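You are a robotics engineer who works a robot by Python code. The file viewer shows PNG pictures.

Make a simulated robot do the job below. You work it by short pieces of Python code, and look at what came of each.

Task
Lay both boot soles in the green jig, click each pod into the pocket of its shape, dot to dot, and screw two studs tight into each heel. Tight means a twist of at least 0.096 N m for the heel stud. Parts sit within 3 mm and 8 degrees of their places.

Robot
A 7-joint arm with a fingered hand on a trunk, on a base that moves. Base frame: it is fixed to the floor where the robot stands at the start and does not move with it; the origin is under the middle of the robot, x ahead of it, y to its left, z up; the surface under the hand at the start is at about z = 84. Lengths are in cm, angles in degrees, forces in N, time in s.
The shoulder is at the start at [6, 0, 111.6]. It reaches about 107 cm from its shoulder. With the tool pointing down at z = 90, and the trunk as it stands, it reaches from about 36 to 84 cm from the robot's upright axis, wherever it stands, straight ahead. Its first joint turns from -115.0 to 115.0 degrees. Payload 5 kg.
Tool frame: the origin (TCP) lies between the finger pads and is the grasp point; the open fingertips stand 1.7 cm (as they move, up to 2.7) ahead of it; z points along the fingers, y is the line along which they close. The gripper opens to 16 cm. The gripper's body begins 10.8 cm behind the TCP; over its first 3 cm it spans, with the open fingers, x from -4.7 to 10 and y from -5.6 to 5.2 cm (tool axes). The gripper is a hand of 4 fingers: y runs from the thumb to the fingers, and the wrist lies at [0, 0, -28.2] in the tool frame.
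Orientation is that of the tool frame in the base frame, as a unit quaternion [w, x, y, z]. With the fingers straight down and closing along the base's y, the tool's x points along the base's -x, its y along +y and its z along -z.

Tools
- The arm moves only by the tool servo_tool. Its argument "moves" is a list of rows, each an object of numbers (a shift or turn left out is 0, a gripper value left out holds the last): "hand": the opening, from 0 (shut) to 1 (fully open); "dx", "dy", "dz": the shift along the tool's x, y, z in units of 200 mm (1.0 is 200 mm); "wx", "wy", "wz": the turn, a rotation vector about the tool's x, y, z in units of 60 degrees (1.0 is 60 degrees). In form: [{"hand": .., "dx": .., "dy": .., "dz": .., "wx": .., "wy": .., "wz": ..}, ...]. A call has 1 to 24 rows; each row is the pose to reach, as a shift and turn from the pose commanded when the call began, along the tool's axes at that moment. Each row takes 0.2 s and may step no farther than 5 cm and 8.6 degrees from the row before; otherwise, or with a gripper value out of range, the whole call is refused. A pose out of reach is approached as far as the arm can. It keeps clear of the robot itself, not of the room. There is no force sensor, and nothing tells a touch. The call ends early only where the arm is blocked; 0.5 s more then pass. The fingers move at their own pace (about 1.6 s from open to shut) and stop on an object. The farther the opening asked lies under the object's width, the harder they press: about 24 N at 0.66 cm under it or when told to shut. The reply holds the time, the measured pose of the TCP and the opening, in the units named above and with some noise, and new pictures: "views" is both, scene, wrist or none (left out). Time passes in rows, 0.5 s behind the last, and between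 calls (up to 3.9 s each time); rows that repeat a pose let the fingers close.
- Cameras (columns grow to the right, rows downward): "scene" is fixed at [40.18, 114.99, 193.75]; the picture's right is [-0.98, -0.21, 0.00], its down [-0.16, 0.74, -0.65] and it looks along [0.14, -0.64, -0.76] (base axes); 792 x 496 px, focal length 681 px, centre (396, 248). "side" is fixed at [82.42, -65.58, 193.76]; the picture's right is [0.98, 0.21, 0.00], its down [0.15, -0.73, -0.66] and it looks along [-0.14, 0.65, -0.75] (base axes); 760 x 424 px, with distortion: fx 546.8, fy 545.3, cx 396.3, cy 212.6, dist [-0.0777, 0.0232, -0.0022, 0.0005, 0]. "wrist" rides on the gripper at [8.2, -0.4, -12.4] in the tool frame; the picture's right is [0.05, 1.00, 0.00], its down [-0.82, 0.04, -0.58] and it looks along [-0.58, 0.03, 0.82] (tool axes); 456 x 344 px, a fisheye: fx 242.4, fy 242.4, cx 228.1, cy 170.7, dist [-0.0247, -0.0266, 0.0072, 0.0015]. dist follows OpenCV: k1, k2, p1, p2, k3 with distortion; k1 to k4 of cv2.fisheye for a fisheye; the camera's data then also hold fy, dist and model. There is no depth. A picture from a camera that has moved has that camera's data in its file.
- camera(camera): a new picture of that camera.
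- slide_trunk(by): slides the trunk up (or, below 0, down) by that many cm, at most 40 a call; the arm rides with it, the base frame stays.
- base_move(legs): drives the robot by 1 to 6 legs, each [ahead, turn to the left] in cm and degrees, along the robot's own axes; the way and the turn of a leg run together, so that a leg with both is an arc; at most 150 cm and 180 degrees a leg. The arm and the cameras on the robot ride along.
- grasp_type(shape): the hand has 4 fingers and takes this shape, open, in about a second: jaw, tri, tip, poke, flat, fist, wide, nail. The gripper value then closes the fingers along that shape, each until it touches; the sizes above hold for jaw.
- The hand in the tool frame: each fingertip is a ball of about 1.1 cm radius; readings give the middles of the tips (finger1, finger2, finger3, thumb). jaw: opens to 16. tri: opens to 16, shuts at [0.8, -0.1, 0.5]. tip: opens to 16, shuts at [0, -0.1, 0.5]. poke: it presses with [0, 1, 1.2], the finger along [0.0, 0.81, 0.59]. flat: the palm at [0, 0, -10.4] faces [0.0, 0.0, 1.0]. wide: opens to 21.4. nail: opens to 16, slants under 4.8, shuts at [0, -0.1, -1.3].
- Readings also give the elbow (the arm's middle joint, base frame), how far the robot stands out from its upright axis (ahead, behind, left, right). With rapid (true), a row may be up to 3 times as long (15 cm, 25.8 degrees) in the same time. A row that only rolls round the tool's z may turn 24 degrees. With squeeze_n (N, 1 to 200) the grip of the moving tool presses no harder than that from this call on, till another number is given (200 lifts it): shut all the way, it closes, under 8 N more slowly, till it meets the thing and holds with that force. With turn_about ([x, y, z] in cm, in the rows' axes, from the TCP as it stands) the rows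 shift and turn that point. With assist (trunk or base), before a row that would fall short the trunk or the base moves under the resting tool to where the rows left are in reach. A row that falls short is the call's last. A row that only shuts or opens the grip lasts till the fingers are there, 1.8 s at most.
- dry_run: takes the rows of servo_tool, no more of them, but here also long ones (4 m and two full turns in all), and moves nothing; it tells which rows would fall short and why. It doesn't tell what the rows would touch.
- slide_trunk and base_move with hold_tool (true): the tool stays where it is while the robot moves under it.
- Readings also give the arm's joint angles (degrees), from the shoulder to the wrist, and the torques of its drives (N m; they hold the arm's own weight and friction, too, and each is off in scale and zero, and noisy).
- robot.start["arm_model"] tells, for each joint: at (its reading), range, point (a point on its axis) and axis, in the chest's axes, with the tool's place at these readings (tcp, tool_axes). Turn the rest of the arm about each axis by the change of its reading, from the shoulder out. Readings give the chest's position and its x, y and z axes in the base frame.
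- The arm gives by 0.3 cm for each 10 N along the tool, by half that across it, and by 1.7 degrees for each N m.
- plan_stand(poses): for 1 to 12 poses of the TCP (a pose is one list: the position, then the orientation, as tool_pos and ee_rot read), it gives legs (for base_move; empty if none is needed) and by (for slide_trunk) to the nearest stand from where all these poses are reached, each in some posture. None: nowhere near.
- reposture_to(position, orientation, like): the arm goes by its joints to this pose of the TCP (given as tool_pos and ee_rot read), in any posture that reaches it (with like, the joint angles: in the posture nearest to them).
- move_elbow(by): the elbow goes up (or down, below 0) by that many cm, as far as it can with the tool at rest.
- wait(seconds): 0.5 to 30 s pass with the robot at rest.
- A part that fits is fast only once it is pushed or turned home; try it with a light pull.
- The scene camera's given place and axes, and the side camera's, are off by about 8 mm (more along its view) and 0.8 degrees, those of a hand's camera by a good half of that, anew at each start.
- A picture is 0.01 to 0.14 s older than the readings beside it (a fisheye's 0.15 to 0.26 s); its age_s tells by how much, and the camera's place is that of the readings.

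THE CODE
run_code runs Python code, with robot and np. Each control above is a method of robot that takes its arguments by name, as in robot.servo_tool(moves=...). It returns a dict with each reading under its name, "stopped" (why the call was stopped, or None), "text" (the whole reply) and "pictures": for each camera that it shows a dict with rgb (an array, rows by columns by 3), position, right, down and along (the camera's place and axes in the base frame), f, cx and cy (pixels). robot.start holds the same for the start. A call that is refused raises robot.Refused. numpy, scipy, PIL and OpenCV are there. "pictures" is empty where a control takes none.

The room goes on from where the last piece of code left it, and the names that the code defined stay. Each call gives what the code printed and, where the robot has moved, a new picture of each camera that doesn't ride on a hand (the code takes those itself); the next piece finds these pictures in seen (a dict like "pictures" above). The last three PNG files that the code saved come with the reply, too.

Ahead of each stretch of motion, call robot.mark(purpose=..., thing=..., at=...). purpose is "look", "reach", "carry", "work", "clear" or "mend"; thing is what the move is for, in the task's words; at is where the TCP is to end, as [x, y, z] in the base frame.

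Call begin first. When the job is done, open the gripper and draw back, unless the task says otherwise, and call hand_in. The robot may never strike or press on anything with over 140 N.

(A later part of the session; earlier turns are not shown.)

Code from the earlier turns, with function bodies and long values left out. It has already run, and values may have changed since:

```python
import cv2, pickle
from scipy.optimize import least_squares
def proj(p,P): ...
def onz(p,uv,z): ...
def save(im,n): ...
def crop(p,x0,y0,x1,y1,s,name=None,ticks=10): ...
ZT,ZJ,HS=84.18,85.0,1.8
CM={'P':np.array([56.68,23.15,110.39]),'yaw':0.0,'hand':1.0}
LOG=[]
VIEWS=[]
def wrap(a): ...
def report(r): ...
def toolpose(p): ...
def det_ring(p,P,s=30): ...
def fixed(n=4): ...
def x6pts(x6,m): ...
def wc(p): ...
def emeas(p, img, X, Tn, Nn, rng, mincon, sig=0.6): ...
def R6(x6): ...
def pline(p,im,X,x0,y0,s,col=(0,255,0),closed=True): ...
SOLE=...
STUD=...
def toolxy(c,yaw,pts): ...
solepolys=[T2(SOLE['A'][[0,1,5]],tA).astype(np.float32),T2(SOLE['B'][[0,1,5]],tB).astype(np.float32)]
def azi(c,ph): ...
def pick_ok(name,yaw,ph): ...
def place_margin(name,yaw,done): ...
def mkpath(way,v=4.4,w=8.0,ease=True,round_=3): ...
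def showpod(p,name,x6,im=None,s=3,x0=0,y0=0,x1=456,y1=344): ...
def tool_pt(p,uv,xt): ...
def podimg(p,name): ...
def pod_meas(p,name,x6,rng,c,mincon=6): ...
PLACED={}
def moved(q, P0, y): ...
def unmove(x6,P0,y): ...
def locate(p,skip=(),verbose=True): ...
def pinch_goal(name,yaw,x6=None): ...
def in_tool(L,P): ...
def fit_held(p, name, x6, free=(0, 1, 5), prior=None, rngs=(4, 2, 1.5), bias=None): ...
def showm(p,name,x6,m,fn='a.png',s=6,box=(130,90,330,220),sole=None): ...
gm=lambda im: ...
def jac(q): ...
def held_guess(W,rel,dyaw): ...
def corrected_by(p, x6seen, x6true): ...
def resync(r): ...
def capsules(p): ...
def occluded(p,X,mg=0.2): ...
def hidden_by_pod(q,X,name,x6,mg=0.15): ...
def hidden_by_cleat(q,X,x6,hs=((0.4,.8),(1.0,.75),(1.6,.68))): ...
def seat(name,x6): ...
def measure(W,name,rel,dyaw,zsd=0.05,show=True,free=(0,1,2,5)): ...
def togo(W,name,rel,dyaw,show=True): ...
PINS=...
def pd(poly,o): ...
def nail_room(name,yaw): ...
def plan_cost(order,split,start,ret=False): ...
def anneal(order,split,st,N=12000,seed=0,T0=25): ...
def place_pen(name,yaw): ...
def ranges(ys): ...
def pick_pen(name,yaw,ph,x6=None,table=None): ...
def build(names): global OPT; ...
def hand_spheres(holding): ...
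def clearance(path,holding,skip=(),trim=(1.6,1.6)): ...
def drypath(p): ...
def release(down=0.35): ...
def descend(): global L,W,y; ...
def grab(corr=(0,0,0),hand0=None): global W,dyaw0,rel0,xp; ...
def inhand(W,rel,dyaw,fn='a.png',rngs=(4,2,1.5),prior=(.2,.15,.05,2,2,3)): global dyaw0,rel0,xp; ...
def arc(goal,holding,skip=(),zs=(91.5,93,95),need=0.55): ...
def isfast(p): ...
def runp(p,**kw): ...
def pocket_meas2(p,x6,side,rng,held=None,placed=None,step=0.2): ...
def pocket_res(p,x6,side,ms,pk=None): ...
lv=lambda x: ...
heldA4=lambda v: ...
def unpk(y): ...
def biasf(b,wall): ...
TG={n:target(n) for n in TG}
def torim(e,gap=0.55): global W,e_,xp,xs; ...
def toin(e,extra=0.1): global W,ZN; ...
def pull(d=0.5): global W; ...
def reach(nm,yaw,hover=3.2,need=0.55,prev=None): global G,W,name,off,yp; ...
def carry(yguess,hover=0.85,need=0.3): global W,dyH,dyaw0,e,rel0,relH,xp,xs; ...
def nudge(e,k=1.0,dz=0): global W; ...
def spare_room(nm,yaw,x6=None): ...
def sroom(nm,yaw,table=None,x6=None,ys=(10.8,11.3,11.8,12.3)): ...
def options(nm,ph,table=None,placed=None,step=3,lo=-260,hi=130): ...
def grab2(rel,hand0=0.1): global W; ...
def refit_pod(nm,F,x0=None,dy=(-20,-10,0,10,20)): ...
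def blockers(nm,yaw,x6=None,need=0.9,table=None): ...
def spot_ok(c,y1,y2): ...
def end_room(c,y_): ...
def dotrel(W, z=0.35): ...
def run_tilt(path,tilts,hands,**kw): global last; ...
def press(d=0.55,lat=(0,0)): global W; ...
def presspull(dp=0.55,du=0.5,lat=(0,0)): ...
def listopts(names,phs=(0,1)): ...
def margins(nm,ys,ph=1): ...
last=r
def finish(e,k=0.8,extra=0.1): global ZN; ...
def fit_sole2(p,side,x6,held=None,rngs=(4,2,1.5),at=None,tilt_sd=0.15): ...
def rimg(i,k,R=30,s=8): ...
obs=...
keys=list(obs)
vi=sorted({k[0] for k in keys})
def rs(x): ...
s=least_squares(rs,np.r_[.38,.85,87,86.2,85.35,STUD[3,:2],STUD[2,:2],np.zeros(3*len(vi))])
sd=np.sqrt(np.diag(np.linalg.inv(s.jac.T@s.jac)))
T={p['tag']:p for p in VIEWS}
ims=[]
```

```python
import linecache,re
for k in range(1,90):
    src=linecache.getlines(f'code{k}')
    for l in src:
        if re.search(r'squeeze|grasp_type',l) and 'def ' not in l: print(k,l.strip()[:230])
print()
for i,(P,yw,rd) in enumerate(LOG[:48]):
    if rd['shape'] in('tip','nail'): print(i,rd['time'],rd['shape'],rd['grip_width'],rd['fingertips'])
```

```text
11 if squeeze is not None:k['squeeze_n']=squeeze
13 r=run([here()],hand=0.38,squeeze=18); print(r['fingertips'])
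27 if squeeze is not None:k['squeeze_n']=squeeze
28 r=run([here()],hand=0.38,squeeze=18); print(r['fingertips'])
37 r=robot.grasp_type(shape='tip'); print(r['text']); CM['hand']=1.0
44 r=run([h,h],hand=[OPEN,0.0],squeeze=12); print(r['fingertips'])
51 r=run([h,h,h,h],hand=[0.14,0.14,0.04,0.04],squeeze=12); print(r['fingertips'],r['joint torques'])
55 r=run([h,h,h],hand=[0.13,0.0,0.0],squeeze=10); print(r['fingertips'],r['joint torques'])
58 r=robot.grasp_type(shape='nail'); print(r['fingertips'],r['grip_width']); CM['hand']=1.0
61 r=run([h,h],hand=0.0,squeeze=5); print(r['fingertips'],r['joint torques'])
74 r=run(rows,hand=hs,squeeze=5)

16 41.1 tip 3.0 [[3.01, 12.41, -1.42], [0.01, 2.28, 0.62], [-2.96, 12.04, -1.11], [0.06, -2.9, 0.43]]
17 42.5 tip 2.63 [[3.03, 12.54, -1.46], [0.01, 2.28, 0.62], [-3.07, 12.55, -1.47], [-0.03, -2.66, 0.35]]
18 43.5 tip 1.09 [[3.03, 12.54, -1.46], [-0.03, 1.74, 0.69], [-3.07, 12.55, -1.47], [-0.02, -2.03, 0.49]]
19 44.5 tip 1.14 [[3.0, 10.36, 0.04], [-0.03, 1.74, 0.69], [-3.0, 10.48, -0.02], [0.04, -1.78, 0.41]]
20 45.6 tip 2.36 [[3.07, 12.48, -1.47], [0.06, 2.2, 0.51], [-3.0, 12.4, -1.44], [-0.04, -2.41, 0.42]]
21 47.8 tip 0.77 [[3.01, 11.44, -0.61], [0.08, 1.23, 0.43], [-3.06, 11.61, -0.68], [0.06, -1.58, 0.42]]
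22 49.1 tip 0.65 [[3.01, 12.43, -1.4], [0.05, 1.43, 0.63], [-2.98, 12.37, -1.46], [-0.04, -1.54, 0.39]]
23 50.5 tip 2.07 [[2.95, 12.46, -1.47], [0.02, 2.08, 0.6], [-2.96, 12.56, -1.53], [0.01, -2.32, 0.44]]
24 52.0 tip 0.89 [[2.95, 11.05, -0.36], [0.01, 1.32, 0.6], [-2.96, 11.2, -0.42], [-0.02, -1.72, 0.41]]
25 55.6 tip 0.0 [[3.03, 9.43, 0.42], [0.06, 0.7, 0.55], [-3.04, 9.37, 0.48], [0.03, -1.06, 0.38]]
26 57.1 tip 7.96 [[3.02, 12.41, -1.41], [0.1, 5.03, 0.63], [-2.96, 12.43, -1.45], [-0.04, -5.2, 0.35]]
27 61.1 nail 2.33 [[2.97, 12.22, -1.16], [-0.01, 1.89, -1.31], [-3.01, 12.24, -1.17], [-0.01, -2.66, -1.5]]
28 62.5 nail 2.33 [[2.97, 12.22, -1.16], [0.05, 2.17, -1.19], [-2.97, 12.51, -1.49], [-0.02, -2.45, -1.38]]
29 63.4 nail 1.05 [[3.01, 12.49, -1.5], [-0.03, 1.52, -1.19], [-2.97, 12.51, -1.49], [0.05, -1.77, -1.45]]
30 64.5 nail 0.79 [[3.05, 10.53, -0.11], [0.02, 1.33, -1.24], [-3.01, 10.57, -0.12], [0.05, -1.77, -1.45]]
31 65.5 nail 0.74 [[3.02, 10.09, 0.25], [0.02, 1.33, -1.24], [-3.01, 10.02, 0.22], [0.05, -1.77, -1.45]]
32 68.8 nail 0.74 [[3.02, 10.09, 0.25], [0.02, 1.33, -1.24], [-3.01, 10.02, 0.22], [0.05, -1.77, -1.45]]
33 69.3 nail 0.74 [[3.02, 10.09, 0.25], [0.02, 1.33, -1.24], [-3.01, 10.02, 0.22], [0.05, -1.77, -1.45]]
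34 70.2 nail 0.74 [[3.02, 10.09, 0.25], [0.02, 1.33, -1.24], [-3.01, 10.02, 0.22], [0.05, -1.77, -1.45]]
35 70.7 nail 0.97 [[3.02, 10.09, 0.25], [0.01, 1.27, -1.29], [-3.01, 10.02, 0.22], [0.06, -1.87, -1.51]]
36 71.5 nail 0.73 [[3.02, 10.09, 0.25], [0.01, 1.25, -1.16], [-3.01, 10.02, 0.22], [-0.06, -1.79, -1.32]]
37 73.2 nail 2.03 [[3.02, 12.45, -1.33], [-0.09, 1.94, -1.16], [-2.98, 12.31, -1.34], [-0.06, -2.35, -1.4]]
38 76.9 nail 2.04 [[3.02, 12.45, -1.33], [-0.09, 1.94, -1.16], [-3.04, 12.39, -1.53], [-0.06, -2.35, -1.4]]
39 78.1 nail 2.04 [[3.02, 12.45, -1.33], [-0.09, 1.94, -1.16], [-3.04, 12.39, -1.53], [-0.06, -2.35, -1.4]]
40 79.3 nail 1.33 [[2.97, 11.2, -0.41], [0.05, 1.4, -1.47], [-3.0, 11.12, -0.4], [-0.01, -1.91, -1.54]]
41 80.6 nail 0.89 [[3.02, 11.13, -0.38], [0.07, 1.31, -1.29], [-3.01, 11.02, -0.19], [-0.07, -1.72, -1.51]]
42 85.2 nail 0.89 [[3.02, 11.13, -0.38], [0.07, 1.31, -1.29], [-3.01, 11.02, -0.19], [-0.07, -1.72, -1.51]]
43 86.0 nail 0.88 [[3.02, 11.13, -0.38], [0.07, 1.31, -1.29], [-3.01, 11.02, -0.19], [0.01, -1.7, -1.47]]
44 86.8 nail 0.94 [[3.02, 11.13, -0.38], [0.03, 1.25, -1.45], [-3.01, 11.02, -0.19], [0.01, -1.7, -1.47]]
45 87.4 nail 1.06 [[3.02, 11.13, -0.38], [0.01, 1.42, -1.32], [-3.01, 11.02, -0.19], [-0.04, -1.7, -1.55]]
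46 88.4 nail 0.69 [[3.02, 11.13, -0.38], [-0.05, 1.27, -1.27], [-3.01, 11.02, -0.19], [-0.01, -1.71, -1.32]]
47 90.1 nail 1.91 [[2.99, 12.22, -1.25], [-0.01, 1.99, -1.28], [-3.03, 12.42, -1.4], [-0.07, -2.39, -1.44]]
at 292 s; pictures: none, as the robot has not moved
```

```python
F=fixed(4)
ZS=ZJ+HS
def holes():
    return {s+k:x6pts(SOLE[s],[0,v,HS]) for s in 'AB' for k,v in(('l',2.095),('r',-2.095))}
HO=holes(); print(HO, PINS.round(1).tolist())
def hand_model(shape,spare,gap=1.7):
    # spheres relative to the pinch axis; z is the height over the level of the nail tips
    a=gap/2
    if shape=='nail': f=np.array([0,a+1.1,1.12]); fk_=f+[0,2.46,0.7]; fp=f+[0,4.3,4.3]; t=np.array([0,-a-1.2,1.33]); tk=t+[0,-2.27,0.6]; tq=t+[0,-4.2,4.1]; z0=-0.07
    else: f=np.array([0,a+1.1,1.3]); fk_=f+[0,1.6,1.85]; fp=f+[0,3.1,5.7]; t=np.array([0,-a-1.2,1.5]); tk=t+[0,-1.2,2.3]; tq=t+[0,-3.4,5.6]; z0=1.9
    S=[]
    for A,B,r0,r1,nm in((f,fk_,1.1,1.15,'f'),(fk_,fp,1.15,1.2,'f'),(t,tk,1.25,1.4,'t'),(tk,tq,1.4,1.5,'t')):
        for s in np.linspace(0,1,6): S.append(np.r_[A+(B-A)*s,r0+(r1-r0)*s])
    n=len(S); sy,sz={'up':(12.45,-1.45),'half':(11.44,-0.6),'down':(10.0,0.22)}[spare]
    for x in(3,-3):
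        for s in(0,1,2): S.append(np.r_[x,sy+0.12-0.7*s,z0-sz+0.9*s,1.1])
    return np.array(S),n
def sole_cl(hole,yaw,shape,spare,raise_=0.,studs={},gap=1.7):
    S,n=hand_model(shape,spare,gap); P=np.c_[toolxy(HO[hole][:2],yaw,S[:,:2]),ZS+raise_+S[:,2]]; r_=S[:,3]; out=[]
    cyl=[(k,TG[k][:2],[(0.68,0.05),(0.58,0.6),(0.49,1.2)]) for k in TG]+[(k,HO[k][:2],[(0.92,0.85+h),(0.67,1.12+h),(0.42,1.39+h)]) for k,h in studs.items() if k!=hole]+[('pin',p,[(0.3,-0.2)]) for p in PINS]
    for k,c,lv_ in cyl:
        d=np.linalg.norm(P[:,:2]-c,axis=1)
        if d.min()<4: out.append((min(np.min(np.hypot(np.maximum(d-R,0),np.maximum(P[:,2]-ZS-z,0))-r_) for R,z in lv_),k))
    for poly in solepolys:
        for p,rr in zip(P[n:],r_[n:]):
            if p[2]-rr<ZS+1: out.append((np.hypot(max(pd(poly,p),0),max(p[2]-ZS,0))-rr,'sole'))
    return min(out) if out else (9,'')
def ranges_(ys,ok):
    o=[];
    for y_,k in zip(ys,ok):
        if k:
            if o and o[-1][1]==y_-3: o[-1][1]=y_
            else: o.append([y_,y_])
    return o
for hole in HO:
    az=azi(HO[hole][:2],1)[0]; ys=list(range(int(az)-252,int(az)+61,3)); other=hole[0]+('r' if hole[1]=='l' else 'l'); print(hole,'az',round(az),'range',ys[0],ys[-1])
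    for shape,spare,h in(('nail','down',0.9),('nail','down',0.5),('nail','down',0.0),('tip','half',0.0),('tip','down',0.5),('tip','down',0.0)):
        print('  ',shape,spare,h,'alone',ranges_(ys,[sole_cl(hole,y_,shape,spare,h)[0]>0.12 for y_ in ys]),' with other',ranges_(ys,[sole_cl(hole,y_,shape,spare,h,{other:0})[0]>0.12 for y_ in ys]))
```

```text
{'Al': array([46.01, 28.9 , 86.49]), 'Ar': array([47.23, 24.89, 86.49]), 'Bl': array([49.9 , 15.85, 86.49]), 'Br': array([51.09, 11.84, 86.49])} [[44.3, 30.9], [58.0, 35.9], [65.9, 32.8], [61.2, 25.5], [46.9, 22.4], [40.2, 24.9], [50.9, 9.2], [65.1, 12.6], [69.9, 19.6], [61.9, 23.1], [48.4, 17.7], [44.2, 11.9]]
Al az 30 range -222 90
   nail down 0.9 alone [[-222, -192], [-180, -159], [-147, -132], [-36, 90]]  with other [[-222, -192], [-180, -177], [-147, -132], [-36, 0], [33, 90]]
   nail down 0.5 alone [[-216, -192], [-177, -159], [-144, -132], [-33, 72]]  with other [[-216, -192], [-141, -132], [-33, -6], [42, 72]]
   nail down 0.0 alone [[-210, -192], [-177, -159], [-144, -135], [-27, 66]]  with other [[-210, -192], [-135, -135], [-27, -15], [48, 66]]
   tip half 0.0 alone [[-222, 90]]  with other [[-222, 90]]
   tip down 0.5 alone [[-222, -120], [-105, -99], [-72, -66], [-48, 90]]  with other [[-222, -120], [-105, -99], [-72, -66], [-48, 90]]
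   tip down 0.0 alone [[-222, -123], [-102, -99], [-69, -66], [-48, 90]]  with other [[-222, -123], [-102, -99], [-69, -66], [-48, 90]]
Ar az 24 range -228 84
   nail down 0.9 alone [[-228, -216], [-9, 84]]  with other [[-228, -216], [-9, 3], [30, 84]]
   nail down 0.5 alone [[-9, 57], [84, 84]]  with other [[-9, -3], [39, 57], [84, 84]]
   nail down 0.0 alone [[-6, 51]]  with other [[45, 51]]
   tip half 0.0 alone [[-228, 84]]  with other [[-228, 84]]
   tip down 0.5 alone [[-228, -99], [-81, -75], [-48, -42], [-27, 84]]  with other [[-228, -99], [-81, -75], [-48, -42], [-27, 84]]
   tip down 0.0 alone [[-228, -99], [-81, -78], [-48, -45], [-27, 84]]  with other [[-228, -99], [-81, -78], [-48, -45], [-27, 84]]
Bl az 9 range -243 69
   nail down 0.9 alone [[-243, -138]]  with other [[-243, -177], [-150, -138]]
   nail down 0.5 alone [[-243, -231], [-201, -138]]  with other [[-243, -231], [-201, -186], [-141, -138]]
   nail down 0.0 alone [[-243, -237], [-195, -141]]  with other [[-243, -237], [-195, -192]]
   tip half 0.0 alone [[-243, 69]]  with other [[-243, 69]]
   tip down 0.5 alone [[-243, -117], [-105, -99], [-72, -66], [-48, 69]]  with other [[-243, -117], [-105, -99], [-72, -66], [-48, 69]]
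   tip down 0.0 alone [[-243, -120], [-102, -99], [-69, -66], [-48, 69]]  with other [[-243, -120], [-102, -99], [-69, -66], [-48, 69]]
Br az 3 range -249 63
   nail down 0.9 alone [[-249, -111], [-15, 0], [12, 33], [45, 63]]  with other [[-249, -180], [-147, -111], [-15, 0], [30, 33], [45, 63]]
   nail down 0.5 alone [[-219, -117], [-15, -3], [12, 30], [45, 63]]  with other [[-219, -186], [-141, -117], [-15, -6], [45, 63]]
   nail down 0.0 alone [[-213, -120], [-12, -3], [12, 30], [45, 60]]  with other [[-213, -195], [-132, -120], [-12, -12], [45, 60]]
   tip half 0.0 alone [[-249, 63]]  with other [[-249, 63]]
   tip down 0.5 alone [[-249, -99], [-81, -75], [-48, -42], [-27, 63]]  with other [[-249, -99], [-81, -75], [-48, -42], [-27, 63]]
   tip down 0.0 alone [[-249, -99], [-78, -78], [-45, -45], [-27, 63]]  with other [[-249, -99], [-78, -78], [-45, -45], [-27, 63]]
at 292 s; pictures: none, as the robot has not moved
```

```python
PL0=dict(PLACED)
for i,p in enumerate(VIEWS):
    t=p['tag']
    if t[-2:] in('AM','BM','AH','BH') and t[:3] in('hov','rim') or t in('inAM','inBM','inAH','inBH'):
        side=t[-2]; sv=CM['yaw']; CM['yaw']=p['cmd'][3]; xp_=held_guess(p,np.array([0,-.11,.48]),wrap(16.7-p['cmd'][3])); CM['yaw']=sv
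        xs_,inf=fit_sole2(p,side,SOLE[side],held=(t[-2:],xp_),at=t[-1]); o=[]
        for v in(2.095,-2.095):
            P=x6pts(xs_,[0,v,HS])
            if occluded(p,P[None],0.7)[0]: continue
            d=det_ring(wc(p),P)
            if d is not None: o.append((R6(xs_).inv().apply(d[2]-xs_[:3])[:2].round(2).tolist(),round(d[1],2)))
        print(t,inf,o)
```

```text
hovAM {'n': 280, 'res': 0.14, 'b': 0.03} [([0.0, 2.1], np.float64(0.55)), ([-0.01, -2.08], np.float64(0.57))]
rimAM {'n': 261, 'res': 0.16, 'b': 0.02} [([-0.0, 2.1], np.float64(0.55)), ([0.0, -2.08], np.float64(0.57))]
inAM {'n': 266, 'res': 0.16, 'b': 0.03} [([-0.0, 2.1], np.float64(0.55)), ([-0.0, -2.08], np.float64(0.57))]
hovAH {'n': 282, 'res': 0.2, 'b': 0.0} [([-0.07, 2.1], np.float64(0.55))]
rimAH {'n': 284, 'res': 0.19, 'b': 0.01} [([-0.07, 2.1], np.float64(0.56))]
inAH {'n': 288, 'res': 0.19, 'b': 0.04} [([-0.08, 2.1], np.float64(0.56))]
hovBM {'n': 277, 'res': 0.18, 'b': -0.01} []
rimBM {'n': 270, 'res': 0.14, 'b': -0.03} []
inBM {'n': 282, 'res': 0.17, 'b': -0.04} [([0.0, 2.08], np.float64(0.55))]
hovBH {'n': 77, 'res': 0.14, 'b': 0.08} [([-0.03, 2.1], np.float64(0.56)), ([-0.38, -2.06], np.float64(0.81))]
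rimBH {'n': 75, 'res': 0.11, 'b': 0.12} [([-0.03, 2.1], np.float64(0.56)), ([-0.4, -2.08], np.float64(0.8))]
inBH {'n': 79, 'res': 0.14, 'b': 0.02} [([-0.04, 2.08], np.float64(0.56)), ([-0.4, -2.06], np.float64(0.79))]
at 292 s; pictures: none, as the robot has not moved
```

```python
RS,HC,HT,RT,ZR=0.92,0.85,1.39,0.42,85.38
ev2=(STUD[3,:2]-STUD[0,:2])/np.linalg.norm(STUD[3,:2]-STUD[0,:2]); print(np.linalg.norm(np.diff(STUD[:,:2],axis=0),axis=1))
ST=np.c_[STUD[:,:2]+[0,0.08],np.full(4,ZR)]; INRACK={0,1,2,3}
ANG=np.radians(np.arange(0,360,6.)); U=np.c_[np.cos(ANG),np.sin(ANG),0*ANG]; UT=np.c_[-np.sin(ANG),np.cos(ANG),0*ANG]
def chroma(p): im=p['rgb'].clip(0).astype(np.float32); return -(im[...,0]-im[...,2])/(im[...,0]+im[...,2]+40)*250
def stud_meas(p,C,rng,img=None,mincon=5):
    q=wc(p); X=C+[0,0,HC]+RS*U; u,n,ok,sc,st=emeas(q,chroma(p) if img is None else img,X,UT,-U,rng,mincon,sig=0.7)
    ok&=~occluded(p,X,0.1)
    v=q['position']-C; ok&=(U[:,:2]@v[:2])/v[2]>-1.0   # not hidden by the cone
    return np.where(ok)[0],u[ok],n[ok]
def stud_res(q,C,m,r_=RS): return np.sum((proj(q,C+[0,0,HC]+r_*U[m[0]])-m[1])*m[2],1)
def rack_fit(p,ks=None,y0=None,verbose=True):
    # shift of the studs as seen from the reported camera pose
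    q=wc(p); y=np.zeros(4) if y0 is None else np.r_[y0,0]; ks=[k for k in (INRACK if ks is None else ks)]
    for rng in (6,3,1.5):
        ms=[(k,stud_meas(p,ST[k]+y[:3],rng)) for k in ks]; ms=[(k,m) for k,m in ms if len(m[0])>8]
        def f(y): return np.concatenate([y[:3]/[.3,.3,.15],[y[3]/0.3]]+[(stud_res(q,ST[k]+y[:3],m)+y[3])/0.4/np.sqrt(max(1,len(m[0])/8)) for k,m in ms])
        s=least_squares(f,y,loss='soft_l1'); y=s.x
    sd=np.sqrt(np.diag(np.linalg.inv(s.jac.T@s.jac)))
    if verbose: print('rack',[(k,len(m[0]),round(float(np.mean(np.abs(stud_res(q,ST[k]+y[:3],m)+y[3]))),2)) for k,m in ms],y.round(2),'sd',sd[:3].round(2))
    return y[:3],ms
def showstud(p,C,im,x0,y0,s,col=(0,255,0)):
    for r_,z in((RS,0),(RS,HC),(RT,HT)): pline(p,im,C+[0,0,z]+r_*U,x0,y0,s,col)
    return im
ims=[]
for i in (121,122,68,105):
    p=VIEWS[i]; y,ms=rack_fit(p); im,x0,y0=rimg(i,3,30,6); ims.append(showstud(p,ST[3]+y,im,x0,y0,6))
save(np.hstack(ims),'a.png')
for Fi in F:
    for k in range(4):
        c=ST[k].copy()
        for rng in(2,1.5,1):
            m=stud_meas(Fi,c,rng,mincon=3); s=least_squares(lambda d:stud_res(Fi,c+[d[0],d[1],0],m)+d[2],np.zeros(3),loss='soft_l1',f_scale=0.3); c[:2]+=s.x[:2]
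        print(k,(c-ST[k]).round(2),len(m[0]),end='; ')
    print()
```

```text
[4.46 4.53 4.52]
rack [(1, 53, 0.45), (2, 60, 0.56), (3, 60, 0.31)] [ 0.05  0.23 -0.21  0.78] sd [0.02 0.03 0.04]
rack [(1, 15, 0.16), (2, 54, 0.52), (3, 58, 0.39)] [-0.02  0.13 -0.26  0.57] sd [0.02 0.02 0.03]
rack [(3, 60, 0.22)] [ 0.24  0.13 -0.09  0.7 ] sd [0.1  0.05 0.18]
rack [(1, 44, 0.36), (2, 60, 0.36), (3, 60, 0.37)] [-0.04  0.23 -0.45  0.24] sd [0.03 0.02 0.04]
0 [-0.06  0.27  0.  ] 60; 1 [-0.06  0.27  0.  ] 60; 2 [-0.08  0.24  0.  ] 60; 3 [-0.09  0.25  0.  ] 60; 
0 [ 0.38 -0.4   0.  ] 30; 1 [ 0.01 -0.24  0.  ] 60; 2 [ 0.   -0.29  0.  ] 55; 3 [ 0.17 -0.26  0.  ] 44;
at 292 s; pictures: a.png
```

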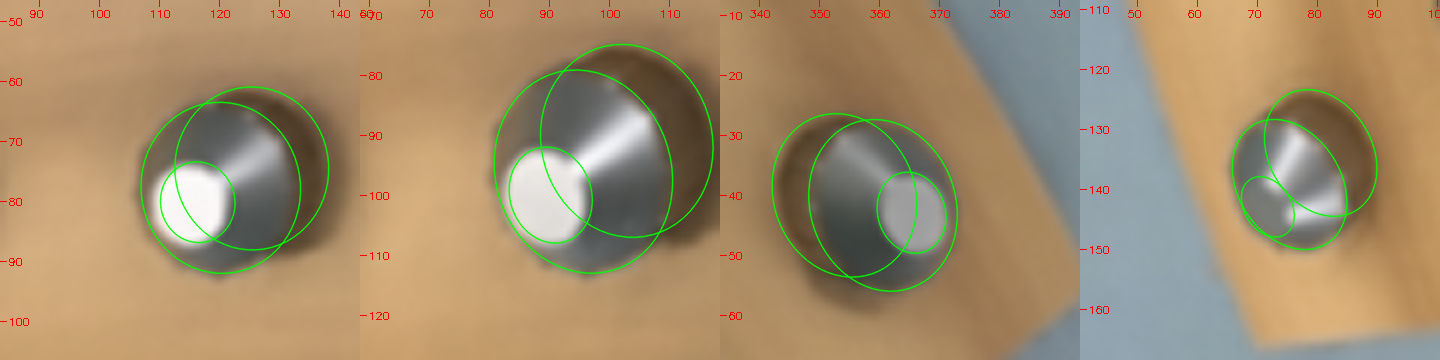

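```python
import inspect
s,d=fixed(6)
for p,n in((s,'s'),(d,'d')):
    uv=proj(p,ST).round().astype(int); print(uv)
    x0,y0=uv.min(0)-[30,30]; x1,y1=uv.max(0)+[30,25]
    crop(p,x0,y0,x1,y1,10,f'rack_{n}.png')
save(np.vstack([s['rgb'],np.pad(d['rgb'],((0,0),(0,32),(0,0)))]),'all.png')
print([ (i,v['tag'],v['cmd'].round(1).tolist()) for i,v in enumerate(VIEWS)])
```

```text
[[318 283]
 [318 301]
 [318 320]
 [318 340]]
[[437 195]
 [435 183]
 [433 172]
 [431 161]]
[(0, 'start', [56.7, 23.2, 110.4, 0.0]), (1, 'overA', [68.2, -0.2, 94.0, 20.0]), (2, 'atA', [68.2, -0.1, 86.0, 20.0]), (3, 'gripA', [68.2, -0.1, 86.0, 20.0]), (4, 'hoverA', [51.6, 29.2, 88.7, 18.2]), (5, 'hoverA2', [51.6, 29.2, 88.7, 18.2]), (6, 'A2', [51.5, 29.2, 87.7, 18.2]), (7, 'A3', [51.6, 29.2, 86.5, 18.2]), (8, 'toB', [73.0, 30.0, 97.0, -45.0]), (9, 'afterdrive', [73.0, 30.0, 97.0, -45.0]), (10, 'overB', [85.5, 30.6, 92.0, -76.9]), (11, 'atB', [85.6, 30.6, 85.7, -76.9]), (12, 'gripB', [85.6, 30.6, 85.7, -76.9]), (13, 'hoverB', [55.8, 15.3, 88.3, 17.2]), (14, 'B3', [55.6, 15.3, 86.4, 16.8]), (15, 'tipopen', [62.0, 13.0, 96.0, 17.0]), (16, 'overA3', [97.5, 3.1, 89.0, 30.0]), (17, 'atA3', [97.5, 3.3, 86.1, 30.0]), (18, 'gripA3', [97.5, 3.3, 86.0, 30.0]), (19, 'grip2A3', [97.5, 3.3, 86.0, 30.0]), (20, 'grip3A3', [97.5, 3.3, 86.4, 30.0]), (21, 'grip4', [97.5, 3.3, 86.4, 30.0]), (22, 'reopenA3', [97.5, 3.3, 86.2, 30.0]), (23, 'grip5A3', [97.6, 3.3, 86.4, 30.0]), (24, 'liftA3', [97.4, 3.3, 87.9, 30.0]), (25, 'at2A3', [97.4, 3.2, 86.3, 30.0]), (26, 'grip6A3', [97.4, 3.2, 86.3, 30.0]), (27, 'hovA3', [59.5, 33.3, 89.5, 9.5]), (28, 'overnail', [79.0, -10.9, 88.4, 24.0]), (29, 'overnail2', [79.0, -10.9, 88.4, 24.0]), (30, 'atnail', [79.0, -10.8, 84.1, 24.0]), (31, 'gripnail', [79.0, -10.8, 84.1, 24.0]), (32, 'liftnail',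 [79.0, -10.8, 84.9, 24.0]), (33, 'liftnail2', [79.0, -10.8, 86.4, 24.0]), (34, 'hovA4', [60.8, 29.0, 87.4, 13.8]), (35, 'rimA4', [60.8, 29.0, 87.0, 13.7]), (36, 'inA4', [60.7, 28.9, 86.3, 13.8]), (37, 'pressA4', [60.7, 29.0, 85.8, 13.8]), (38, 'pullA4', [60.7, 29.0, 86.8, 13.8]), (39, 'overB2', [49.4, 56.2, 87.4, 108.0]), (40, 'atB2', [49.3, 56.3, 84.3, 108.0]), (41, 'gripB2', [49.3, 56.4, 84.0, 108.0]), (42, 'liftB2', [49.3, 56.4, 86.8, 108.0]), (43, 'hovB2', [59.7, 18.6, 87.4, -178.5]), (44, 'rimB2', [59.7, 18.7, 86.9, -179.1]), (45, 'inB2', [59.7, 18.7, 86.3, -178.8]), (46, 'pressB2', [59.7, 18.7, 85.8, -178.8]), (47, 'pullB2', [59.7, 18.7, 86.9, -178.8]), (48, 'overB1', [77.7, 62.4, 87.4, -6.0]), (49, 'atB1', [77.7, 62.5, 84.1, -6.0]), (50, 'gripB1', [77.7, 62.5, 83.9, -6.0]), (51, 'liftB1', [77.7, 62.5, 86.8, -6.0]), (52, 'hovB1', [61.3, 14.8, 87.4, -91.2]), (53, 'rimB1', [61.3, 14.9, 87.1, -90.3]), (54, 'inB1', [61.3, 14.9, 86.3, -90.0]), (55, 'pressB1', [61.3, 14.9, 85.9, -90.0]), (56, 'pullB1', [61.3, 14.9, 86.9, -90.0]), (57, 'overA3', [97.4, 3.0, 87.4, 6.0]), (58, 'atA3', [97.5, 3.0, 84.2, 6.0]), (59, 'gripA3', [97.3, 3.1, 84.1, 6.0]), (60, 'liftA3', [97.3, 3.1, 86.8, 6.0]), (61, 'hovA3', [59.6, 33.4, 87.4, -20.1]), (62, 'rimA3', [59.9, 33.4, 86.8, -20.5]), (63, 'nudgeA3', [59.8, 33.3, 86.9, -20.4]), (64, 'nudgeA3', [59.6, 33.2, 86.9, -20.2]), (65, 'inA3', [59.6, 33.2, 86.3, -20.1]), (66, 'pressA3', [59.6, 33.2, 85.8, -20.1]), (67, 'pullA3', [59.6, 33.2, 86.9, -20.1]), (68, 'overB4', [79.0, 53.1, 87.4, 60.0]), (69, 'atB4', [79.1, 53.2, 84.1, 62.0]), (70, 'liftB4', [79.0, 53.2, 86.8, 62.0]), (71, 'hovB4', [63.7, 19.9, 87.4, -171.1]), (72, 'rimB4', [63.4, 19.9, 87.1, -171.4]), (73, 'inB4', [63.4, 19.9, 86.3, -171.3]), (74, 'pressB4', [63.4, 19.9, 85.8, -171.3]),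 (75, 'pullB4', [63.4, 19.9, 86.9, -171.3]), (76, 'overB3', [94.3, -5.7, 87.4, -236.0]), (77, 'atB3', [94.2, -5.5, 84.2, -236.0]), (78, 'liftB3', [94.4, -5.7, 86.7, -236.0]), (79, 'hovB3', [65.0, 15.6, 87.4, -205.6]), (80, 'rimB3', [65.0, 15.7, 86.9, -206.0]), (81, 'nudgeB3', [64.8, 15.7, 87.0, -206.0]), (82, 'inB3', [64.7, 15.6, 86.5, -206.1]), (83, 'pressB3', [64.7, 15.6, 85.8, -206.1]), (84, 'pullB3', [64.7, 15.6, 87.0, -206.1]), (85, 'overAT', [41.0, 57.6, 87.4, -124.0]), (86, 'atAT', [41.0, 57.6, 84.1, -124.0]), (87, 'liftAT', [41.0, 57.6, 86.8, -124.0]), (88, 'hovAT', [63.6, 31.2, 87.5, 13.9]), (89, 'rimAT', [63.5, 31.2, 86.8, 14.0]), (90, 'nudgeAT', [63.6, 31.0, 86.9, 13.9]), (91, 'pressAT', [63.6, 31.0, 85.9, 13.9]), (92, 'pullAT', [63.6, 31.0, 87.0, 13.9]), (93, 'overA2', [76.3, 69.8, 87.4, 79.0]), (94, 'atA2', [76.2, 69.9, 84.3, 79.0]), (95, 'liftA2', [76.3, 69.8, 86.7, 79.0]), (96, 'downA2', [57.3, 56.0, 84.4, 72.0]), (97, 'overA2b', [57.6, 56.1, 86.0, -48.6]), (98, 'atA2', [57.5, 55.9, 84.2, -48.6]), (99, 'liftA2', [57.5, 56.1, 86.7, -48.6]), (100, 'hovA2', [56.9, 27.8, 87.5, 30.8]), (101, 'rimA2', [56.8, 27.8, 87.2, 30.4]), (102, 'inA2', [56.8, 27.7, 86.5, 30.2]), (103, 'pressA2', [56.8, 27.7, 85.8, 30.2]), (104, 'pullA2', [56.8, 27.7, 86.9, 30.2]), (105, 'overA1', [56.9, 48.5, 87.4, 100.0]), (106, 'atA1', [56.8, 48.6, 84.2, 100.0]), (107, 'liftA1', [56.9, 48.5, 86.8, 100.0]), (108, 'hovA1', [55.9, 31.9, 87.5, -29.9]), (109, 'rimA1', [55.9, 31.8, 87.1, -30.6]), (110, 'inA1', [55.8, 31.8, 86.4, -30.4]), (111, 'pressA1', [55.8, 31.8, 85.8, -30.4]), (112, 'pullA1', [55.8, 31.8, 86.9, -30.4]), (113, 'overAM', [42.9, 46.5, 87.9, -110.0]), (114, 'atAM', [42.9, 46.7, 84.2, -110.0]), (115, 'liftAM', [42.8, 46.7, 86.8, -110.0]), (116, 'hovAM', [50.5, 29.0, 87.5, 29.7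]), (117, 'rimAM', [50.3, 29.0, 87.1, 29.2]), (118, 'inAM', [50.4, 29.0, 86.5, 28.9]), (119, 'pressAM', [50.4, 28.9, 85.9, 28.9]), (120, 'pullAM', [50.4, 28.9, 87.0, 28.9]), (121, 'overAH', [70.5, 57.5, 87.4, 19.0]), (122, 'atAH', [70.5, 57.6, 84.2, 19.0]), (123, 'liftAH', [70.5, 57.5, 86.7, 19.0]), (124, 'hovAH', [42.5, 26.6, 87.5, 31.7]), (125, 'rimAH', [42.6, 26.4, 87.2, 31.1]), (126, 'inAH', [42.5, 26.5, 86.4, 31.1]), (127, 'pressAH', [42.5, 26.5, 85.9, 31.1]), (128, 'pullAH', [42.5, 26.5, 87.0, 31.1]), (129, 'overBM', [56.6, 63.3, 87.4, 38.0]), (130, 'atBM', [56.6, 63.4, 84.2, 38.0]), (131, 'liftBM', [56.6, 63.4, 86.7, 38.0]), (132, 'hovBM', [55.0, 14.2, 87.5, -174.5]), (133, 'rimBM', [54.6, 14.2, 86.9, -174.7]), (134, 'nudgeBM', [54.8, 14.2, 86.9, -174.6]), (135, 'inBM', [54.9, 14.2, 86.4, -174.6]), (136, 'pressBM', [54.9, 14.2, 85.8, -174.6]), (137, 'pullBM', [54.9, 14.2, 87.0, -174.6]), (138, 'overBH', [50.9, -5.8, 87.4, -108.0]), (139, 'atBH', [50.8, -5.7, 84.2, -108.0]), (140, 'liftBH', [50.8, -5.8, 86.8, -108.0]), (141, 'hovBH', [47.0, 11.9, 87.5, -169.6]), (142, 'rimBH', [47.0, 11.9, 87.0, -169.2]), (143, 'inBH', [47.0, 11.9, 86.4, -169.3]), (144, 'pressBH', [47.0, 11.9, 85.9, -169.3]), (145, 'pullBH', [47.0, 11.9, 87.0, -169.3]), (146, 'overBT', [70.1, -12.1, 87.4, -66.0]), (147, 'atBT', [70.1, -12.1, 84.2, -66.0]), (148, 'liftBT', [70.1, -12.0, 86.7, -66.0]), (149, 'hovBT', [67.1, 19.6, 87.5, -162.5]), (150, 'rimBT', [67.0, 19.8, 86.9, -162.7]), (151, 'inBT', [67.0, 19.7, 86.2, -162.4]), (152, 'pressBT', [67.0, 19.7, 85.8, -162.4]), (153, 'pullBT', [67.0, 19.7, 86.9, -162.4])]
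at 292 s; pictures: rack_s.png, rack_d.png, all.png
```

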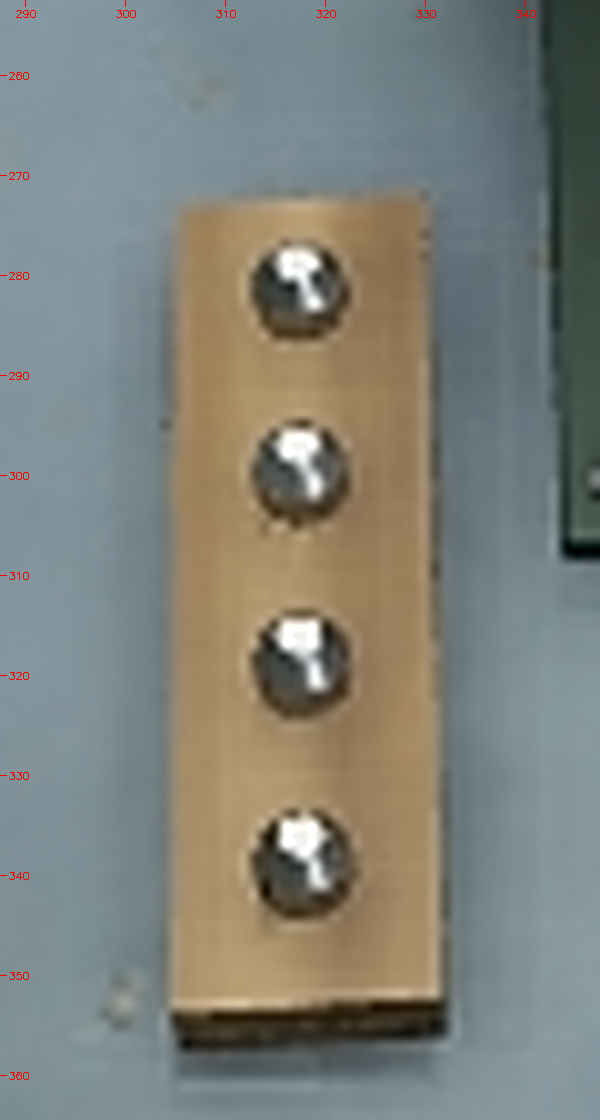

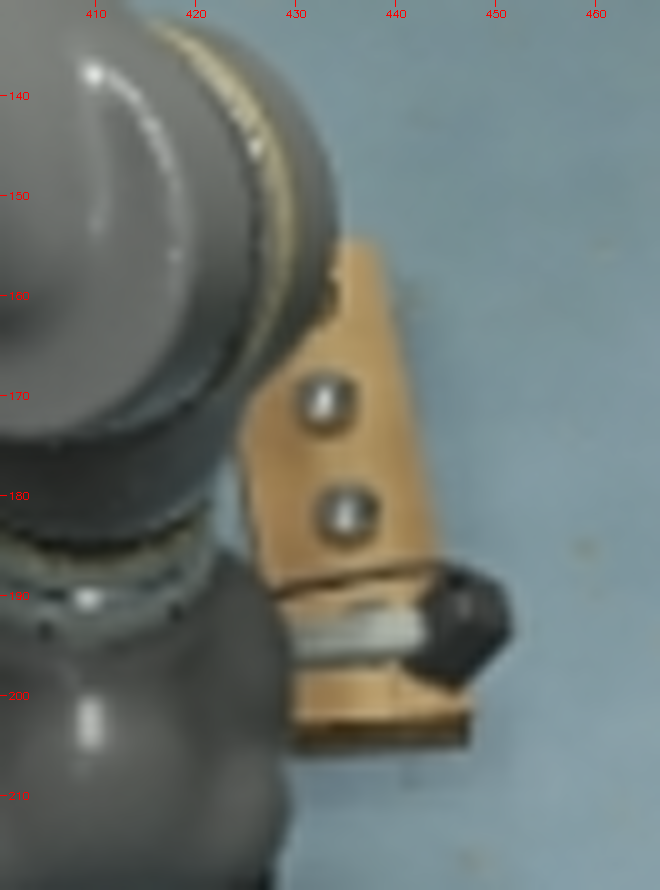

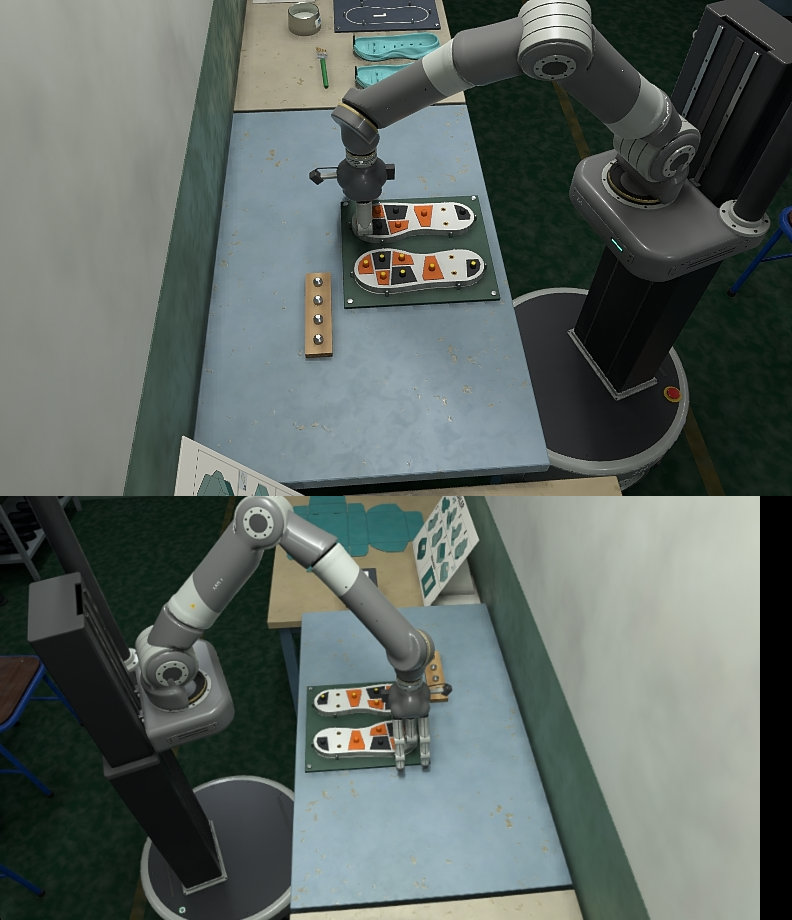

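```python
c=[]
for i,p in enumerate(VIEWS):
    if p.get('model')!='fisheye': continue
    q=wc(p)
    for k in range(4):
        uv=proj(q,ST[k]+[0,0,0.6]); v=q['position']-ST[k]; dd=np.linalg.norm(v)
        if np.hypot(uv[0]-228,uv[1]-171)<215 and 15<uv[0]<440 and 15<uv[1]<329 and not occluded(p,ST[k:k+1]+[0,0,0.6],1.0)[0] and dd<26:
            c.append((round(dd,1),i,k,round(np.degrees(np.arcsin(v[2]/dd))),uv.round().tolist()))
c.sort(); print(len(c)); print(c[:25]); print(sorted(c,key=lambda a:a[3])[:25])
```

```text
36
[(np.float64(13.4), 122, 3, 57, [93.0, 96.0]), (np.float64(13.9), 69, 3, 52, [398.0, 50.0]), (np.float64(15.4), 123, 3, 63, [117.0, 82.0]), (np.float64(15.9), 70, 3, 59, [367.0, 41.0]), (np.float64(15.9), 121, 3, 63, [117.0, 76.0]), (np.float64(16.0), 122, 2, 44, [35.0, 101.0]), (np.float64(16.2), 106, 2, 44, [31.0, 92.0]), (np.float64(16.3), 68, 3, 60, [362.0, 39.0]), (np.float64(16.4), 96, 3, 43, [28.0, 142.0]), (np.float64(17.0), 106, 3, 41, [53.0, 156.0]), (np.float64(17.7), 123, 2, 50, [60.0, 87.0]), (np.float64(18.0), 107, 2, 49, [51.0, 83.0]), (np.float64(18.2), 121, 2, 51, [62.0, 81.0]), (np.float64(18.4), 105, 2, 50, [56.0, 81.0]), (np.float64(18.8), 107, 3, 46, [69.0, 142.0]), (np.float64(19.2), 105, 3, 47, [73.0, 138.0]), (np.float64(21.9), 10, 0, 60, [90.0, 25.0]), (np.float64(22.2), 91, 0, 36, [261.0, 252.0]), (np.float64(22.5), 89, 0, 37, [257.0, 249.0]), (np.float64(22.7), 90, 0, 37, [260.0, 248.0]), (np.float64(22.7), 92, 0, 37, [258.0, 247.0]), (np.float64(23.1), 88, 0, 39, [260.0, 241.0]), (np.float64(23.2), 98, 3, 29, [263.0, 284.0]), (np.float64(23.8), 131, 3, 35, [22.0, 158.0]), (np.float64(24.0), 97, 3, 33, [261.0, 268.0])]
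[(np.float64(23.2), 98, 3, 29, [263.0, 284.0]), (np.float64(25.2), 37, 0, 32, [271.0, 269.0]), (np.float64(25.5), 36, 0, 32, [270.0, 267.0]), (np.float64(24.0), 97, 3, 33, [261.0, 268.0]), (np.float64(25.4), 35, 0, 33, [268.0, 265.0]), (np.float64(25.4), 38, 0, 33, [269.0, 266.0]), (np.float64(24.6), 99, 3, 34, [261.0, 262.0]), (np.float64(25.6), 34, 0, 34, [267.0, 262.0]), (np.float64(23.8), 131, 3, 35, [22.0, 158.0]), (np.float64(22.2), 91, 0, 36, [261.0, 252.0]), (np.float64(24.1), 129, 3, 36, [26.0, 156.0]), (np.float64(22.5), 89, 0, 37, [257.0, 249.0]), (np.float64(22.7), 90, 0, 37, [260.0, 248.0]), (np.float64(22.7), 92, 0, 37, [258.0, 247.0]), (np.float64(23.1), 88, 0, 39, [260.0, 241.0]), (np.float64(17.0), 106, 3, 41, [53.0, 156.0]), (np.float64(16.4), 96, 3, 43, [28.0, 142.0]), (np.float64(16.0), 122, 2, 44, [35.0, 101.0]), (np.float64(16.2), 106, 2, 44, [31.0, 92.0]), (np.float64(18.8), 107, 3, 46, [69.0, 142.0]), (np.float64(19.2), 105, 3, 47, [73.0, 138.0]), (np.float64(18.0), 107, 2, 49, [51.0, 83.0]), (np.float64(17.7), 123, 2, 50, [60.0, 87.0]), (np.float64(18.4), 105, 2, 50, [56.0, 81.0]), (np.float64(18.2), 121, 2, 51, [62.0, 81.0])]
at 292 s; pictures: none, as the robot has not moved
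```

```python
rows=[]
ims=[];ims2=[]
for i,k in [(122,3),(69,3),(106,3),(98,3),(91,0),(122,2)]:
    p=VIEWS[i]; R=28; s_=7
    uv=proj(wc(p),ST[k]+[0,0,0.6]).round().astype(int); x0,y0=max(uv[0]-R,0),max(uv[1]-R,0); x0=min(x0,456-2*R)
    im=crop(p['rgb'],x0,y0,x0+2*R,y0+2*R,s_,ticks=10); ims.append(im.copy())
    ims2.append(showstud(wc(p),ST[k],im,x0,y0,s_))
save(np.vstack([np.hstack(ims[:3]),np.hstack(ims[3:])]),'a.png'); save(np.vstack([np.hstack(ims2[:3]),np.hstack(ims2[3:])]),'b.png')
```

```text
at 292 s; pictures: a.png, b.png
```

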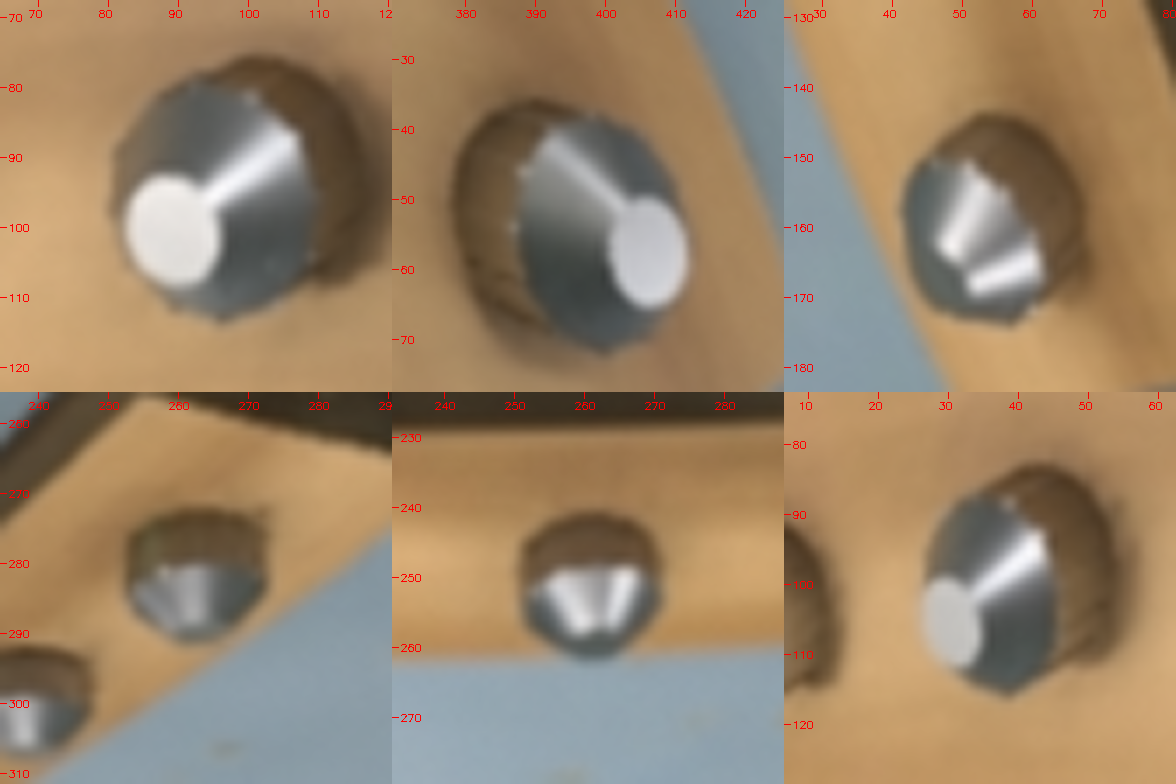

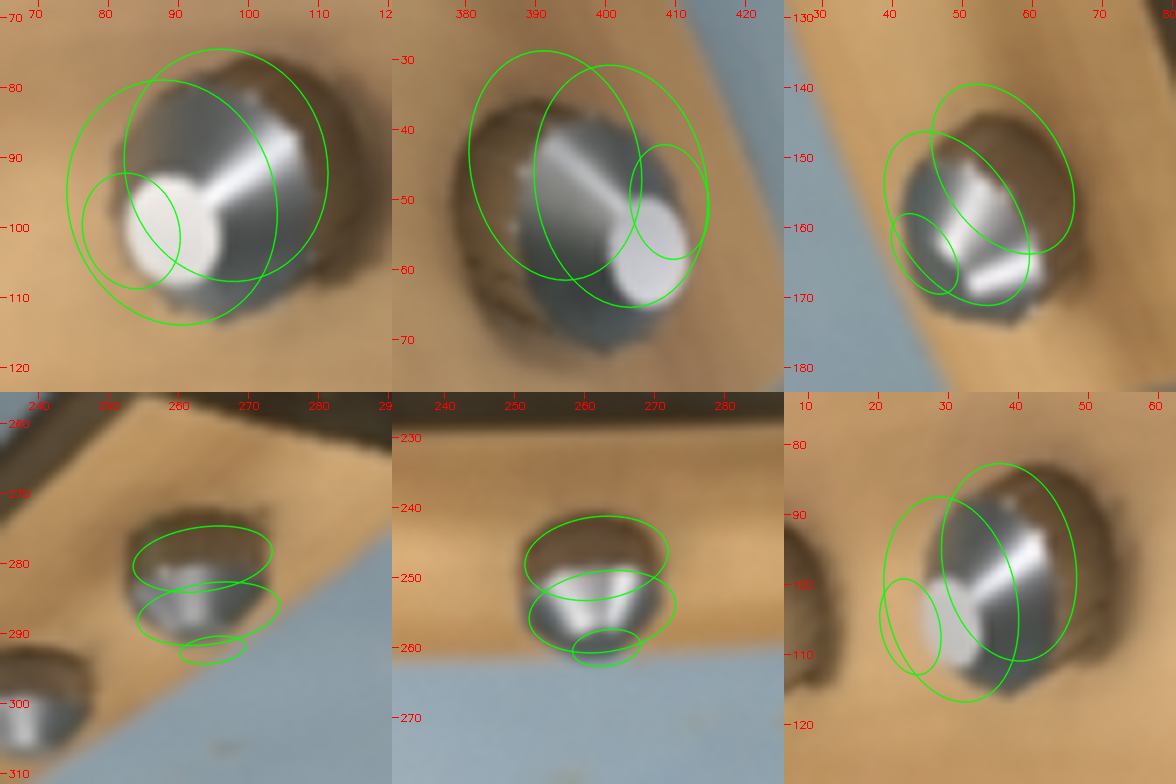

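```python
print(last['text'])
ims=[crop(VIEWS[i]['rgb'],118,60,338,250,3,ticks=20) for i in (146,147,148,153)]
save(np.vstack([np.hstack(ims[:2]),np.hstack(ims[2:])]),'a.png')
for i in (146,147,148,153):
    r=VIEWS[i]['read']; print(i,{k:r[k] for k in r if k not in('text',) and ('tip' in k or 'open' in k or 'finger' in k or 'thumb' in k)})
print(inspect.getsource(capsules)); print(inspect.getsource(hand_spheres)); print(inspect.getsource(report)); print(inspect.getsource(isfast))
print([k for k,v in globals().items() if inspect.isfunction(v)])
```

```text
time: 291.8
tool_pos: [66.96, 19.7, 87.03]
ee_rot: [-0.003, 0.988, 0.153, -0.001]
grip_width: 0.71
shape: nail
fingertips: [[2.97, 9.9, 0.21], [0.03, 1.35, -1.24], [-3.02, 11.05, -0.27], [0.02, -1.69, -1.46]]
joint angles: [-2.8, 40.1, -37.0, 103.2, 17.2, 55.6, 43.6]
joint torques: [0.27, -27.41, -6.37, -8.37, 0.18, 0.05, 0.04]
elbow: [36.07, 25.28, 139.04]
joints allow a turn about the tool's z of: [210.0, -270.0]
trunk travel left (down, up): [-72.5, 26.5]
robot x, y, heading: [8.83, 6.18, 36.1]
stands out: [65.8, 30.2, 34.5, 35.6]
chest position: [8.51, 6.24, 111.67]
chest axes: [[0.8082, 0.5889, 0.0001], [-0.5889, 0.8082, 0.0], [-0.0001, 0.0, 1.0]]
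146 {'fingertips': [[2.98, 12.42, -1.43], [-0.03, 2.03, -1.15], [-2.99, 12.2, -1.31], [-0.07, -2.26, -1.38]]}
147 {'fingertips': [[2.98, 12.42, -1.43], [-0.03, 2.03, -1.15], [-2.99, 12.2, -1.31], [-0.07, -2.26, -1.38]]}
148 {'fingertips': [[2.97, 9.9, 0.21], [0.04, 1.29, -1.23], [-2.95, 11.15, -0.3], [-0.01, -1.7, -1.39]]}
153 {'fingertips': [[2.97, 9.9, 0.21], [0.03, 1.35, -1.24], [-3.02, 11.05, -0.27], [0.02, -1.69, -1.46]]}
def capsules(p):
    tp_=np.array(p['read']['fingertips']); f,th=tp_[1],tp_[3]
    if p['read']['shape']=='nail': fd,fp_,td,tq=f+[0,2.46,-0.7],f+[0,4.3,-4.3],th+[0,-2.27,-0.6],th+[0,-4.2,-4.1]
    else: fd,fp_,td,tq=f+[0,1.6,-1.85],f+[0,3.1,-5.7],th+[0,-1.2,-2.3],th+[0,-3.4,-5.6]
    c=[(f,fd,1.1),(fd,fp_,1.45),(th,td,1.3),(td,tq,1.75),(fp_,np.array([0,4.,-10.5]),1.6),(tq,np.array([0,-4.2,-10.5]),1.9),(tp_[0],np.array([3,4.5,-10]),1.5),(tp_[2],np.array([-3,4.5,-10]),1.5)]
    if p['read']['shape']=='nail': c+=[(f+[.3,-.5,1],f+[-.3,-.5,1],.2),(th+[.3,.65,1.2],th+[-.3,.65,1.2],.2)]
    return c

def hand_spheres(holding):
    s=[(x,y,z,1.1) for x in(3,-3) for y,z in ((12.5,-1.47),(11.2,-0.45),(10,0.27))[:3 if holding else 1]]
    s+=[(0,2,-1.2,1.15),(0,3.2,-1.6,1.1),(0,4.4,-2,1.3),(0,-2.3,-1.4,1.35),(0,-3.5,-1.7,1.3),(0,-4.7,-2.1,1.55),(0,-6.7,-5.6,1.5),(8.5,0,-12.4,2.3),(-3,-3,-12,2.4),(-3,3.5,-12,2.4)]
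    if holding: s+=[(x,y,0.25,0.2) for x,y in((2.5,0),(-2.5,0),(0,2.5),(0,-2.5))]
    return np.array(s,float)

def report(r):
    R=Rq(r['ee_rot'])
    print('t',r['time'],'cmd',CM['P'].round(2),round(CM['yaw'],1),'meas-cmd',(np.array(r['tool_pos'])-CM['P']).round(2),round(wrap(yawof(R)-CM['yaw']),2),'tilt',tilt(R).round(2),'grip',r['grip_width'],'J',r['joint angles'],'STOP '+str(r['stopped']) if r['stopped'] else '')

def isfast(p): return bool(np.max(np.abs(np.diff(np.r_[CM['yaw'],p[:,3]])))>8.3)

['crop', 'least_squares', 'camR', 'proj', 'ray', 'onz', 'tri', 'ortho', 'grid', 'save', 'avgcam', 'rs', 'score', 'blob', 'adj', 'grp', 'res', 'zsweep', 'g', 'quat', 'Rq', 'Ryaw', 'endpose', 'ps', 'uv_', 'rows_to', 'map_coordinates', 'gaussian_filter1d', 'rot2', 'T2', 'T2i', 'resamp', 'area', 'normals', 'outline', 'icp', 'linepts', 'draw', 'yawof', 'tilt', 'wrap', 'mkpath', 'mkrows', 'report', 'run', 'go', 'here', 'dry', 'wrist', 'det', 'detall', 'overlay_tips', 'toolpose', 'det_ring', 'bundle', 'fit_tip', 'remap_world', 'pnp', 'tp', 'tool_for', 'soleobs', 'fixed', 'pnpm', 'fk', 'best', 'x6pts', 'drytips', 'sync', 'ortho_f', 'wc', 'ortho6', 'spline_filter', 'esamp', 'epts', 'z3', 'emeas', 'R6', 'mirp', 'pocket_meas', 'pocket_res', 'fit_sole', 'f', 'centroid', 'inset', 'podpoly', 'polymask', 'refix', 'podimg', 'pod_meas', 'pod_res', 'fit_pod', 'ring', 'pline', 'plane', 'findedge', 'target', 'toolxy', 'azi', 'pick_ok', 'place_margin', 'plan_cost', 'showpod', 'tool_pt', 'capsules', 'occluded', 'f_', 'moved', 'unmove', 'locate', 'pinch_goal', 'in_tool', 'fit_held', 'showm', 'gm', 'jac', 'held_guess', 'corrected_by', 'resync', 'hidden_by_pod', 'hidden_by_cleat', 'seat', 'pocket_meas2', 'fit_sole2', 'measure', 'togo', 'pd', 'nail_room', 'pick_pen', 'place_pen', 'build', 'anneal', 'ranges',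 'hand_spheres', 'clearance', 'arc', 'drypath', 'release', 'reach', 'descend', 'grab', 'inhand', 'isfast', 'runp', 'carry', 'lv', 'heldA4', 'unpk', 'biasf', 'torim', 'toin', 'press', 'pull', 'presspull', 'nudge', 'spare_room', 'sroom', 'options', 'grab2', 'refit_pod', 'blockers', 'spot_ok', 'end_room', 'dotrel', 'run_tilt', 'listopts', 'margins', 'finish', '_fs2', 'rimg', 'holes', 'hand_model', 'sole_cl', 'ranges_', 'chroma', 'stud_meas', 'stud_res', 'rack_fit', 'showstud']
at 292 s; pictures: a.png
```

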